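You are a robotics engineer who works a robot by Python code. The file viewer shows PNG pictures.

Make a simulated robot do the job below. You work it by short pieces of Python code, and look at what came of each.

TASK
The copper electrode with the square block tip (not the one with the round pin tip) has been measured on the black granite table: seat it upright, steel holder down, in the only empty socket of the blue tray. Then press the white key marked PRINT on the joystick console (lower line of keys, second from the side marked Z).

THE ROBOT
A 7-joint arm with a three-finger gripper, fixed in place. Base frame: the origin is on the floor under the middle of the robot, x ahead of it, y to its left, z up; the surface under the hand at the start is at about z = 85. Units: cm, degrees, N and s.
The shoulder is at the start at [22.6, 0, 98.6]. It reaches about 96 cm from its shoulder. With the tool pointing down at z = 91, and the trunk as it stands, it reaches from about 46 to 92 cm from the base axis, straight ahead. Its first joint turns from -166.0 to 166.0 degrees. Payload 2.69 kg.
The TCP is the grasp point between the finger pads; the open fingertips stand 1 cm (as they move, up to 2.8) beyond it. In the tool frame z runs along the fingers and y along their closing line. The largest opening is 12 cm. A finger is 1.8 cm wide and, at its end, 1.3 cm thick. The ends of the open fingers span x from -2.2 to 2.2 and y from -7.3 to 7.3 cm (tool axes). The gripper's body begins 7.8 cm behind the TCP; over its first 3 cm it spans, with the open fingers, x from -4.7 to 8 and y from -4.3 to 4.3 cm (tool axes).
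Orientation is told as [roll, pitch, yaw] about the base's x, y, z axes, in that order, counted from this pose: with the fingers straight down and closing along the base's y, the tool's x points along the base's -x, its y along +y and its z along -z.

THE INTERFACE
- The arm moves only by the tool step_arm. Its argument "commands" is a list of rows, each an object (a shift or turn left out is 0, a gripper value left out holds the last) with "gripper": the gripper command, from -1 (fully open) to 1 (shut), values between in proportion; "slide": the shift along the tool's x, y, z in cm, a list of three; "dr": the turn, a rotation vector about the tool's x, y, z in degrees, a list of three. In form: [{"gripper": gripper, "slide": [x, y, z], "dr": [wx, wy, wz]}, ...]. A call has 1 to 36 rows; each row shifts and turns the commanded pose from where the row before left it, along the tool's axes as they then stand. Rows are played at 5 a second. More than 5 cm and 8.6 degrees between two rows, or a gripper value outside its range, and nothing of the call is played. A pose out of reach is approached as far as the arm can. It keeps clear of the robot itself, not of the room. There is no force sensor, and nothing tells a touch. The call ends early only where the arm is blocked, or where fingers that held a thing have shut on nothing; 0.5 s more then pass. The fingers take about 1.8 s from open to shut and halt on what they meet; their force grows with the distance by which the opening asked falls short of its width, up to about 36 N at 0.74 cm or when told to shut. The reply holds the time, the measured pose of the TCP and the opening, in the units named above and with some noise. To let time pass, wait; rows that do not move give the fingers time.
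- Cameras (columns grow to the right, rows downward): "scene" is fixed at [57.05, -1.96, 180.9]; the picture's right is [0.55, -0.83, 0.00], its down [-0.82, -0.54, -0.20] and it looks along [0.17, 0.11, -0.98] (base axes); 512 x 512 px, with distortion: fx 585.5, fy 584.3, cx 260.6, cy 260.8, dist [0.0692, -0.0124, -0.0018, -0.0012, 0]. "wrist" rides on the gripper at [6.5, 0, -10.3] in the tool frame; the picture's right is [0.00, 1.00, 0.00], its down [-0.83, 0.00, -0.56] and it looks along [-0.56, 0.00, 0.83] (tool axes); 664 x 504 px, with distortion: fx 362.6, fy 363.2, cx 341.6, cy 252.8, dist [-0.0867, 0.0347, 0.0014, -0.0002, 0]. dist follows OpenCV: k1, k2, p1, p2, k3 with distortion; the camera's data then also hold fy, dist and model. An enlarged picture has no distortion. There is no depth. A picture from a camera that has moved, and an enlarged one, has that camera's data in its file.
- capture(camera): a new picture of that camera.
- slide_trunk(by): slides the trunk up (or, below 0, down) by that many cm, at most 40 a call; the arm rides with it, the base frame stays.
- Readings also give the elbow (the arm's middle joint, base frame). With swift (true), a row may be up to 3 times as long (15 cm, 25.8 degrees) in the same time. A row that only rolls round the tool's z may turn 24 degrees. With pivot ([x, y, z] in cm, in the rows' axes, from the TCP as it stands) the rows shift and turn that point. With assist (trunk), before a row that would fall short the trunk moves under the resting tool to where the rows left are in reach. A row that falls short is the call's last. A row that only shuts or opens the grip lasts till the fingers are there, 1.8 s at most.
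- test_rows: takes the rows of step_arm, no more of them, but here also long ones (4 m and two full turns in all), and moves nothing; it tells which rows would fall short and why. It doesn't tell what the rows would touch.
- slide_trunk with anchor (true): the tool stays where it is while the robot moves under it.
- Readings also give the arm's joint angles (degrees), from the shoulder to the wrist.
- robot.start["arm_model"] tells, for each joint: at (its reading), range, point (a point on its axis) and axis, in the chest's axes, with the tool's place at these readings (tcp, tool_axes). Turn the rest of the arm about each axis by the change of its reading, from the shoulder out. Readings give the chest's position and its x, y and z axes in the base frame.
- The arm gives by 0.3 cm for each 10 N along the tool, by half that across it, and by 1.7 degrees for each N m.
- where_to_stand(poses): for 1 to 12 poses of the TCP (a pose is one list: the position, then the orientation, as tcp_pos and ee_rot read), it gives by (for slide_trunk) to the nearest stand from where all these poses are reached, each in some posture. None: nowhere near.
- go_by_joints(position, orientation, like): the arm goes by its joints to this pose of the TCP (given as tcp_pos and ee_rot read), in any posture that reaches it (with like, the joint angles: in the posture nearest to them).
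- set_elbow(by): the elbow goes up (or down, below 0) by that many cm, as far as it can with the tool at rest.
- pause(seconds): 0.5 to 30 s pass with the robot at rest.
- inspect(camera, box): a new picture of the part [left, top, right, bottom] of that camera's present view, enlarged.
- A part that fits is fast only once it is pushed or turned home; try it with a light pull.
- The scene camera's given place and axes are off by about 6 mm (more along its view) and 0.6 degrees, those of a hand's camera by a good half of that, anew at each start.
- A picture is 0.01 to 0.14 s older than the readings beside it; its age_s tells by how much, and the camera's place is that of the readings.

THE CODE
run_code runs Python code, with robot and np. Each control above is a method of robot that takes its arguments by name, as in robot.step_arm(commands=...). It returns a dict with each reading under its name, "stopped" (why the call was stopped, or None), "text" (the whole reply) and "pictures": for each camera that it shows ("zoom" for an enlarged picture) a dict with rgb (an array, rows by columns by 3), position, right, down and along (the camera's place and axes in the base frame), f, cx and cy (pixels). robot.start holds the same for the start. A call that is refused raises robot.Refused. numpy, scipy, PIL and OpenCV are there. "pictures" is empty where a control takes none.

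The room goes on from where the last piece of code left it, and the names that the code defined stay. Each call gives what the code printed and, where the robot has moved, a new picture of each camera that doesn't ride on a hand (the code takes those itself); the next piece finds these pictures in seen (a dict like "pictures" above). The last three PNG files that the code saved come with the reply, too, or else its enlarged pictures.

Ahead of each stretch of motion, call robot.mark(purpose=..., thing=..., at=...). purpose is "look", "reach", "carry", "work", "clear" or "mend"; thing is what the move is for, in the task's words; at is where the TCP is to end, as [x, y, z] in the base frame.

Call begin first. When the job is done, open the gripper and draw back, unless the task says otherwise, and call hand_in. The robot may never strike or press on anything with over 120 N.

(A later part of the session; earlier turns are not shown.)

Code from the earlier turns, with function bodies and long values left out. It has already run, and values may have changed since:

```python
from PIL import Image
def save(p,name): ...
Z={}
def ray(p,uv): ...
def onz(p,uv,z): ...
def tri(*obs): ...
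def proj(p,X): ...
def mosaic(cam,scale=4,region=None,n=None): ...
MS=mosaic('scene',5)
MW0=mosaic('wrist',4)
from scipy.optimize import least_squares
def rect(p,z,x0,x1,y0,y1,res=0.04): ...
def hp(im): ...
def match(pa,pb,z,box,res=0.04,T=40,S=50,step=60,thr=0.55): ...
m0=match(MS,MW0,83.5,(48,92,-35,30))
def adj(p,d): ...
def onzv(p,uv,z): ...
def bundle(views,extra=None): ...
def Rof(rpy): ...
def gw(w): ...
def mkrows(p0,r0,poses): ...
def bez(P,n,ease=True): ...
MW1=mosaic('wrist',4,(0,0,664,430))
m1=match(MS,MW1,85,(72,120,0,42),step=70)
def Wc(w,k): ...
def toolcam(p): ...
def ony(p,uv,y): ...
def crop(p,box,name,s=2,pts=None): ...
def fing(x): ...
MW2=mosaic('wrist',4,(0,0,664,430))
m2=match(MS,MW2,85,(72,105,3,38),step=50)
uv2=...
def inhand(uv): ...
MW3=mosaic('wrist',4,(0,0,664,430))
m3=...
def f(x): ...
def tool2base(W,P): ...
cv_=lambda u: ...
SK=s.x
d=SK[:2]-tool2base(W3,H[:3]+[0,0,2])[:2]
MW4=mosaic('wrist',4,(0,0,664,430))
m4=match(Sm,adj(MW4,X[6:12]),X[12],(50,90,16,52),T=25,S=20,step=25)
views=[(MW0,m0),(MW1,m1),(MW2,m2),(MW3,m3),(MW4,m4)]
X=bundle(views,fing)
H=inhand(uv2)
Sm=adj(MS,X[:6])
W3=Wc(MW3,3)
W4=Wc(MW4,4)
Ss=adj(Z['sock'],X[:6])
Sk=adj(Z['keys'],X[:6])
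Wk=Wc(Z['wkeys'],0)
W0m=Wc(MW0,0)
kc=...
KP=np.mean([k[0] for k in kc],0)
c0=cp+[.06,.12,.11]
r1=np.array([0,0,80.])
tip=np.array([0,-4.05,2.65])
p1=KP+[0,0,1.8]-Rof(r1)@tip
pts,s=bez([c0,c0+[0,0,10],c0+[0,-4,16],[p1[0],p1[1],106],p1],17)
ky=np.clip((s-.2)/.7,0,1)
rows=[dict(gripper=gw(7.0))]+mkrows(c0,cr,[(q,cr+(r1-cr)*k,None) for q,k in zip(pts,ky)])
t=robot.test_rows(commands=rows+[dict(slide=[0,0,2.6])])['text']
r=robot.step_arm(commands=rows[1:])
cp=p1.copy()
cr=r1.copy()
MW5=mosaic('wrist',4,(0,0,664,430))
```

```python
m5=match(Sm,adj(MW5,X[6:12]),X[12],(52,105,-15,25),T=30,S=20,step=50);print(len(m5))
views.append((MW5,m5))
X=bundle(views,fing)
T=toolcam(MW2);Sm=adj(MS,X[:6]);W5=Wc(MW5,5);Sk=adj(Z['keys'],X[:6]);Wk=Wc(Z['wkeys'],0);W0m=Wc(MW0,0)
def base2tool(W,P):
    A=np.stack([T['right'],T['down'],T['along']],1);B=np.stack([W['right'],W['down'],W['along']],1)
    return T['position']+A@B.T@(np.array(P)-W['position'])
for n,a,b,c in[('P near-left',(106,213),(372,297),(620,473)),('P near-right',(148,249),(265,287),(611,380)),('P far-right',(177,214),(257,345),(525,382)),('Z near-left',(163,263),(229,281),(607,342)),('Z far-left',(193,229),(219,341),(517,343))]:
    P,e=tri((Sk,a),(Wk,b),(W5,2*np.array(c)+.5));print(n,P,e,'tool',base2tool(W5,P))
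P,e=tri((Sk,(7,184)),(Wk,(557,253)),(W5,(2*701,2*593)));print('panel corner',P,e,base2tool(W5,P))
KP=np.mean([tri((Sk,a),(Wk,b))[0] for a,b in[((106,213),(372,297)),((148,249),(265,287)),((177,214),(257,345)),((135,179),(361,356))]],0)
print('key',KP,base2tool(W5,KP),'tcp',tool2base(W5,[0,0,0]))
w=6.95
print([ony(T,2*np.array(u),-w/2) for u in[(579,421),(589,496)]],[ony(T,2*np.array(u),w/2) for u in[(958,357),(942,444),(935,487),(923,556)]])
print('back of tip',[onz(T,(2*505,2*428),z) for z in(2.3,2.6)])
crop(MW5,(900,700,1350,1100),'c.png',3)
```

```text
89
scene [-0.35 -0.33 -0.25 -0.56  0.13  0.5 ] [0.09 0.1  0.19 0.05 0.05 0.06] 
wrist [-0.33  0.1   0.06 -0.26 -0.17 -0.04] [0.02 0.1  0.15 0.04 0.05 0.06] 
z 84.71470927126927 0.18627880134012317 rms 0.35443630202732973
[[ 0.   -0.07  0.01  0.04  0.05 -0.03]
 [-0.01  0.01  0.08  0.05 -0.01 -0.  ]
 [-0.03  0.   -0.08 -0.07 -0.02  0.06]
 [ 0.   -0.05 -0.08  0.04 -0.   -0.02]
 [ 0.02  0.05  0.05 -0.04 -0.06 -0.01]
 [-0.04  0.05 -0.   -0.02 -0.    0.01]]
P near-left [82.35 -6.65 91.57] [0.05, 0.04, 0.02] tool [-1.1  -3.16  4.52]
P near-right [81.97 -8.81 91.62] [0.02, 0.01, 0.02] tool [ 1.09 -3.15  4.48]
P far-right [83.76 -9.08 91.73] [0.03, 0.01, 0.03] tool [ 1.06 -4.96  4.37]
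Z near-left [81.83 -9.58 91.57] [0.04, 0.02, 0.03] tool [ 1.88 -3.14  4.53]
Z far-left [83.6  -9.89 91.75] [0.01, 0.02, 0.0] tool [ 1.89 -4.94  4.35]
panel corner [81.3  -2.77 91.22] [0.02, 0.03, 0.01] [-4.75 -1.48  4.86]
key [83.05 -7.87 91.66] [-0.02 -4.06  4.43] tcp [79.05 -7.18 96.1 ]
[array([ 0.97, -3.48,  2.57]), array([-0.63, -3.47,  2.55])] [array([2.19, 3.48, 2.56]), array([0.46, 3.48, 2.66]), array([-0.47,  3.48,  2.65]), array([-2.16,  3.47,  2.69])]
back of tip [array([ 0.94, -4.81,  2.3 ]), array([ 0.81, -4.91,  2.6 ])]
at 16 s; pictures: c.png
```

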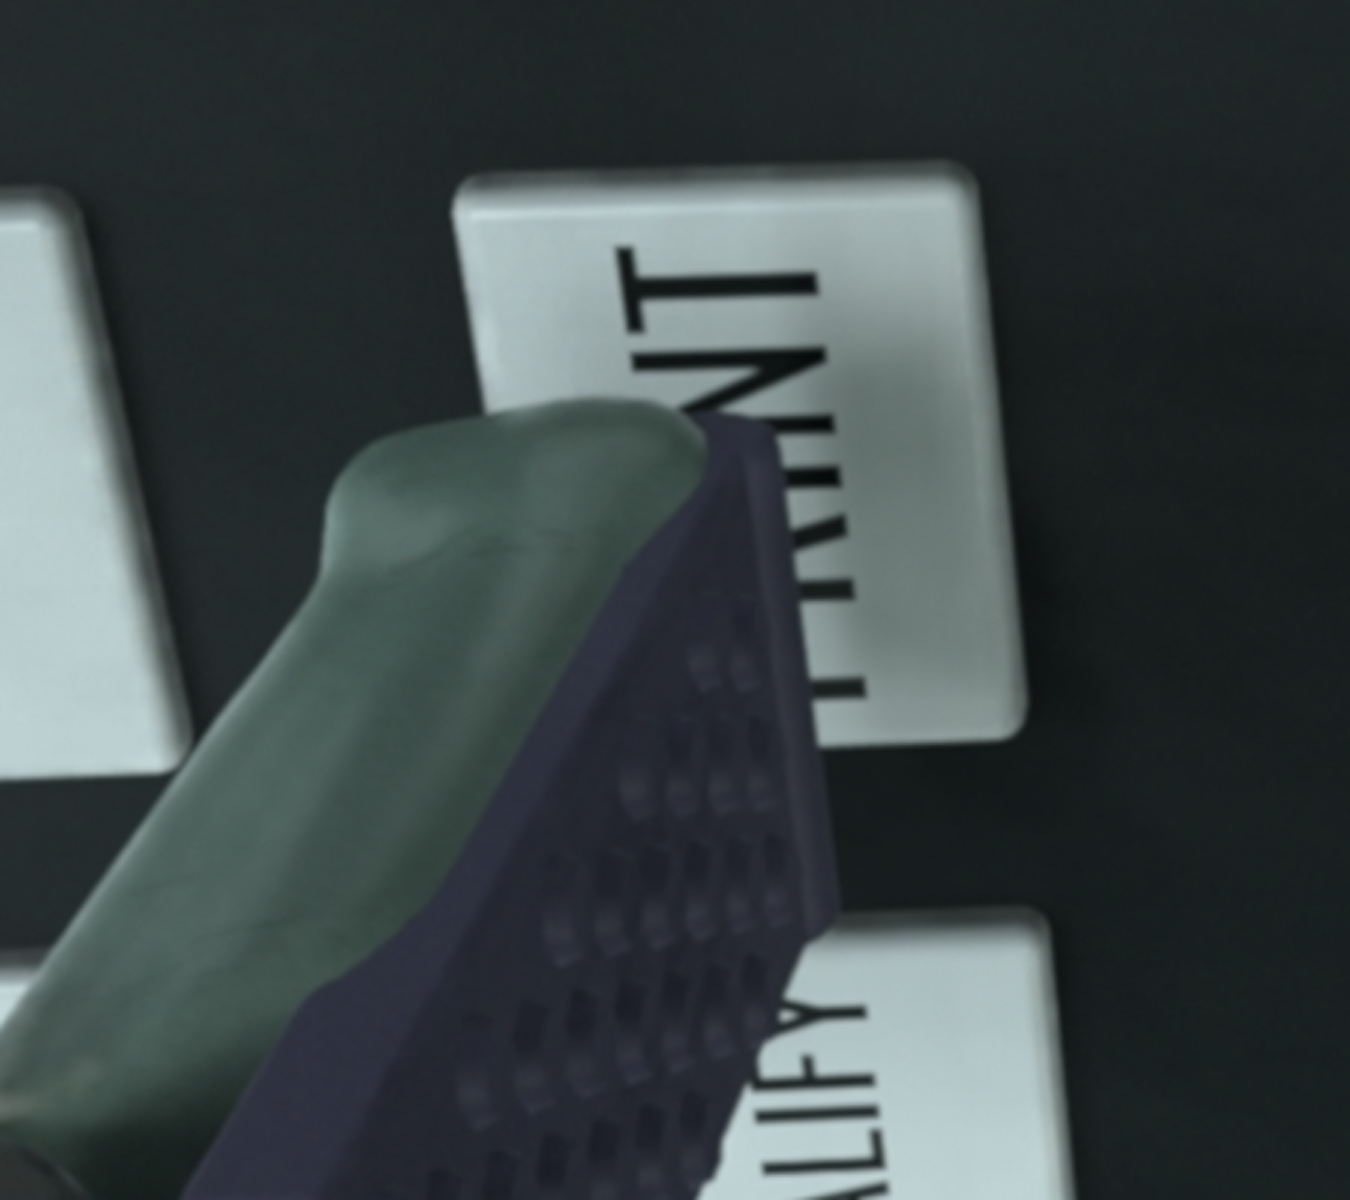

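```python
robot.mark(purpose='work',thing='white key marked PRINT',at=[79.0,-7.17,93.75])
r=robot.step_arm(commands=[dict(slide=[0,.04,.5]),dict(slide=[0,.04,.75]),dict(slide=[0,0,.55]),dict(slide=[0,0,.35]),dict(slide=[0,0,.2])]);print(r['text'])
MW6=mosaic('wrist',4,(0,0,664,430))
print({k:v for k,v in MW6.items() if k!='rgb'})
Image.fromarray(MW6['rgb']).resize((1448,1128),Image.LANCZOS).save('mw6.png')
crop(MW6,(850,620,1350,1200),'c.png',2)
```

```text
clock: 17.5
tcp_pos: [79.13, -7.03, 94.28]
ee_rot: [-0.8, 0.2, 80.0]
width: 7.03
joint angles: [-35.2, 111.8, 86.7, 79.3, 69.3, 96.4, 54.0]
elbow: [52.14, 16.4, 112.12]
joints allow a turn about the tool's z of: [120.0, -230.0]
trunk travel left (down, up): [-56.3, 5.0]
chest position: [12.54, 0.04, 98.68]
chest axes: [[1.0, 0.0, 0.0007], [0.0, 1.0, -0.0001], [-0.0007, 0.0001, 1.0]]
wrist 20 tiles, pose spread [0. 0. 0.]
{'position': array([ 77.85, -13.49, 104.71]), 'right': array([-0.99,  0.17, -0.01]), 'down': array([0.13, 0.82, 0.55]), 'along': array([ 0.1 ,  0.54, -0.83]), 'f': 1450.4, 'cx': 1486.4, 'cy': 1131.2}
at 17 s; pictures: scene, mw6.png, c.png
```

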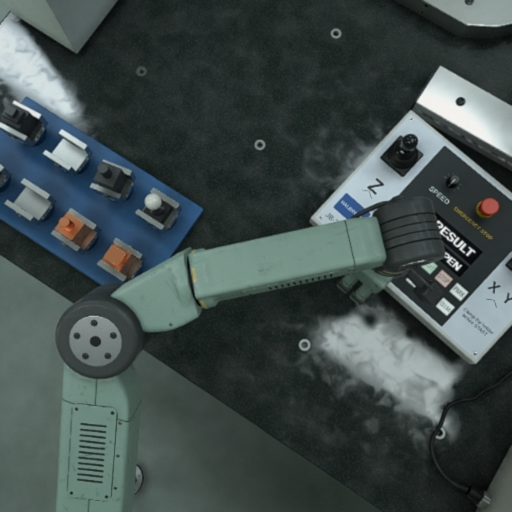

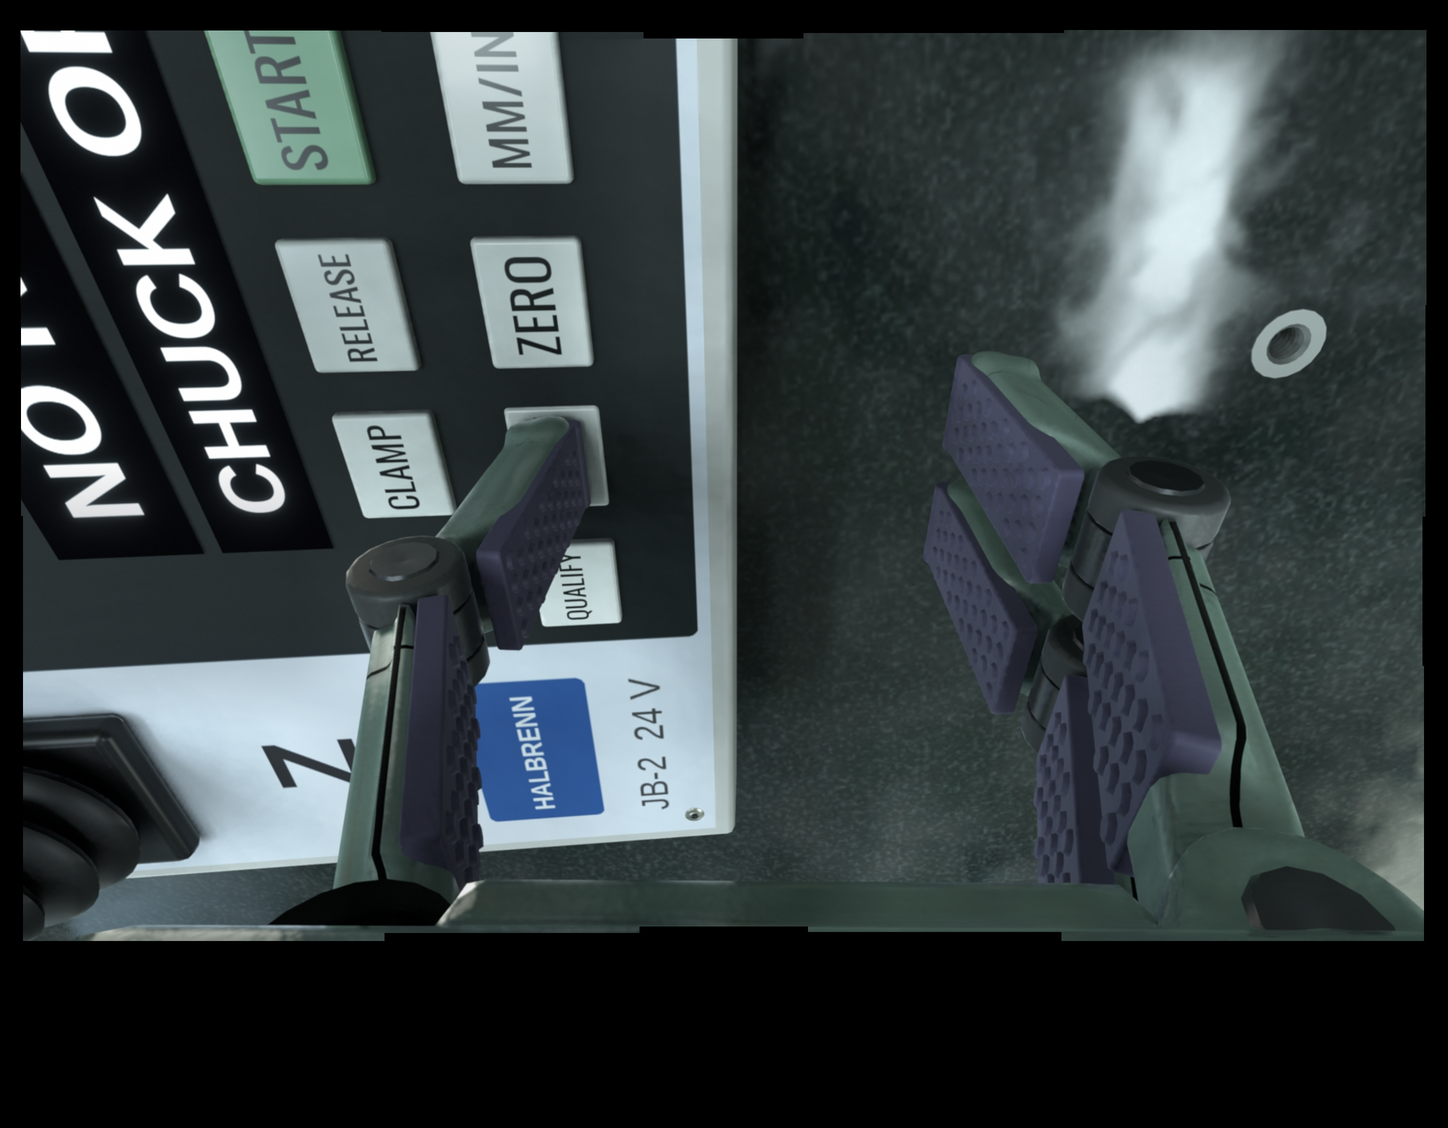

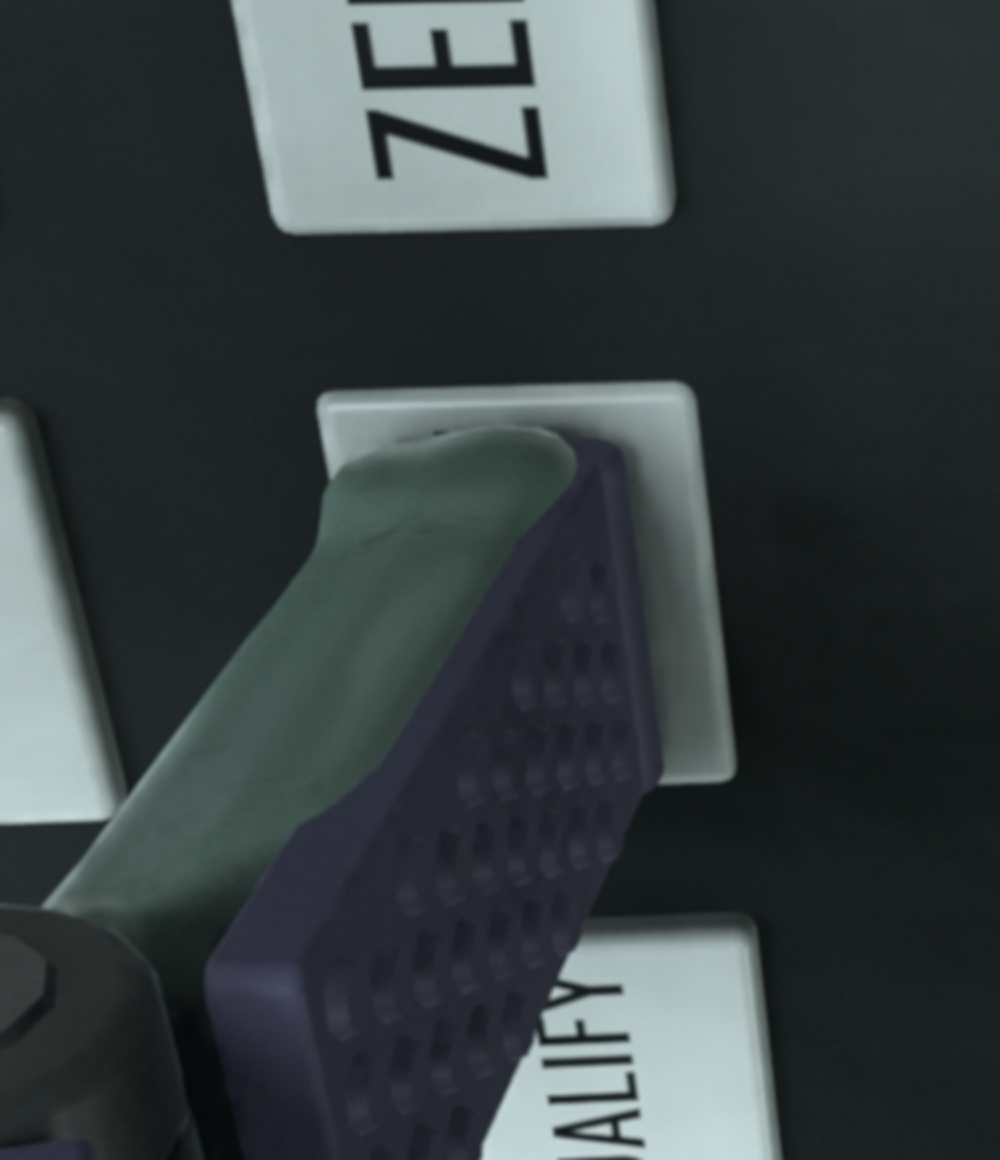

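```python
c0=np.array([79.0,-7.17,93.75]);p1=np.array([68,-6,108.])
pts,s=bez([c0,c0+[0,0,10],p1],9)
rows=mkrows(c0,cr,[(q,cr,gw(7+5*np.clip((k-.2)/.7,0,1))) for q,k in zip(pts,s)])
robot.mark(purpose='clear',thing='white key marked PRINT',at=p1.tolist())
r=robot.step_arm(commands=rows);print(r['text'])
save(robot.inspect(camera='scene',box=[302,110,512,370])['pictures']['zoom'],'f1.png')
Z['end']=robot.inspect(camera='scene',box=[40,180,170,310])['pictures']['zoom'];save(Z['end'],'f2.png')
Se=adj(Z['seated'],X[:6])
cs=np.array([onz(Se,u,90.8) for u in[(297,227),(398,296),(222,329),(324,399)]]);print(cs,cs.mean(0))
```

```text
clock: 19.6
tcp_pos: [68.1, -6.01, 108.06]
ee_rot: [0.0, -0.1, 80.0]
width: 11.98
joint angles: [-45.8, 121.0, 69.0, 88.6, 57.7, 108.7, 46.0]
elbow: [45.8, 19.4, 118.25]
joints allow a turn about the tool's z of: [130.0, -220.0]
trunk travel left (down, up): [-56.3, 5.0]
chest position: [12.61, -0.03, 98.73]
chest axes: [[1.0, 0.0, 0.0], [0.0, 1.0, 0.0001], [0.0, -0.0001, 1.0]]
[[62.5  29.09 90.8 ]
 [62.39 24.06 90.8 ]
 [57.48 29.17 90.8 ]
 [57.39 24.12 90.8 ]] [59.94 26.61 90.8 ]
at 20 s; pictures: scene, f1.png, f2.png
```

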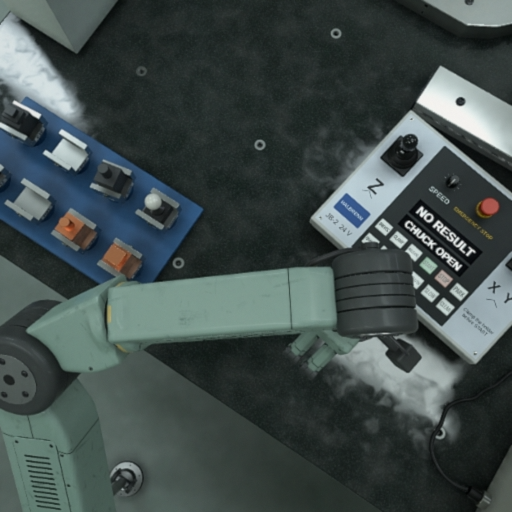

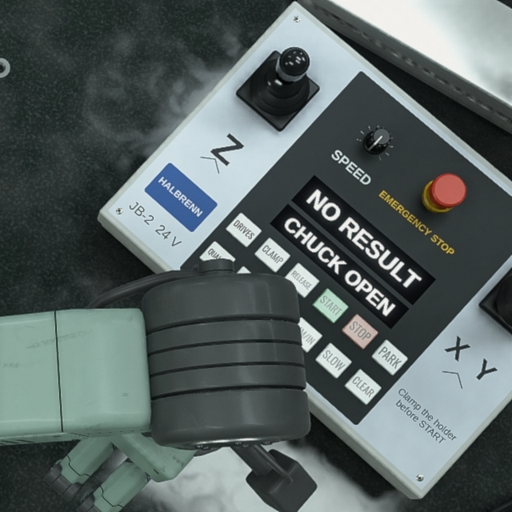

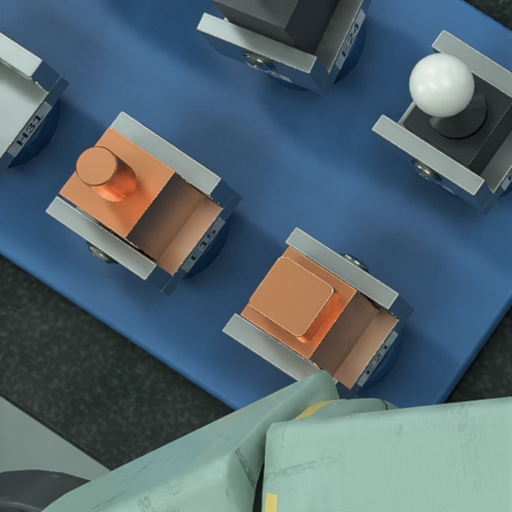

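Request:
hand_in()

```text
Handed in.
```

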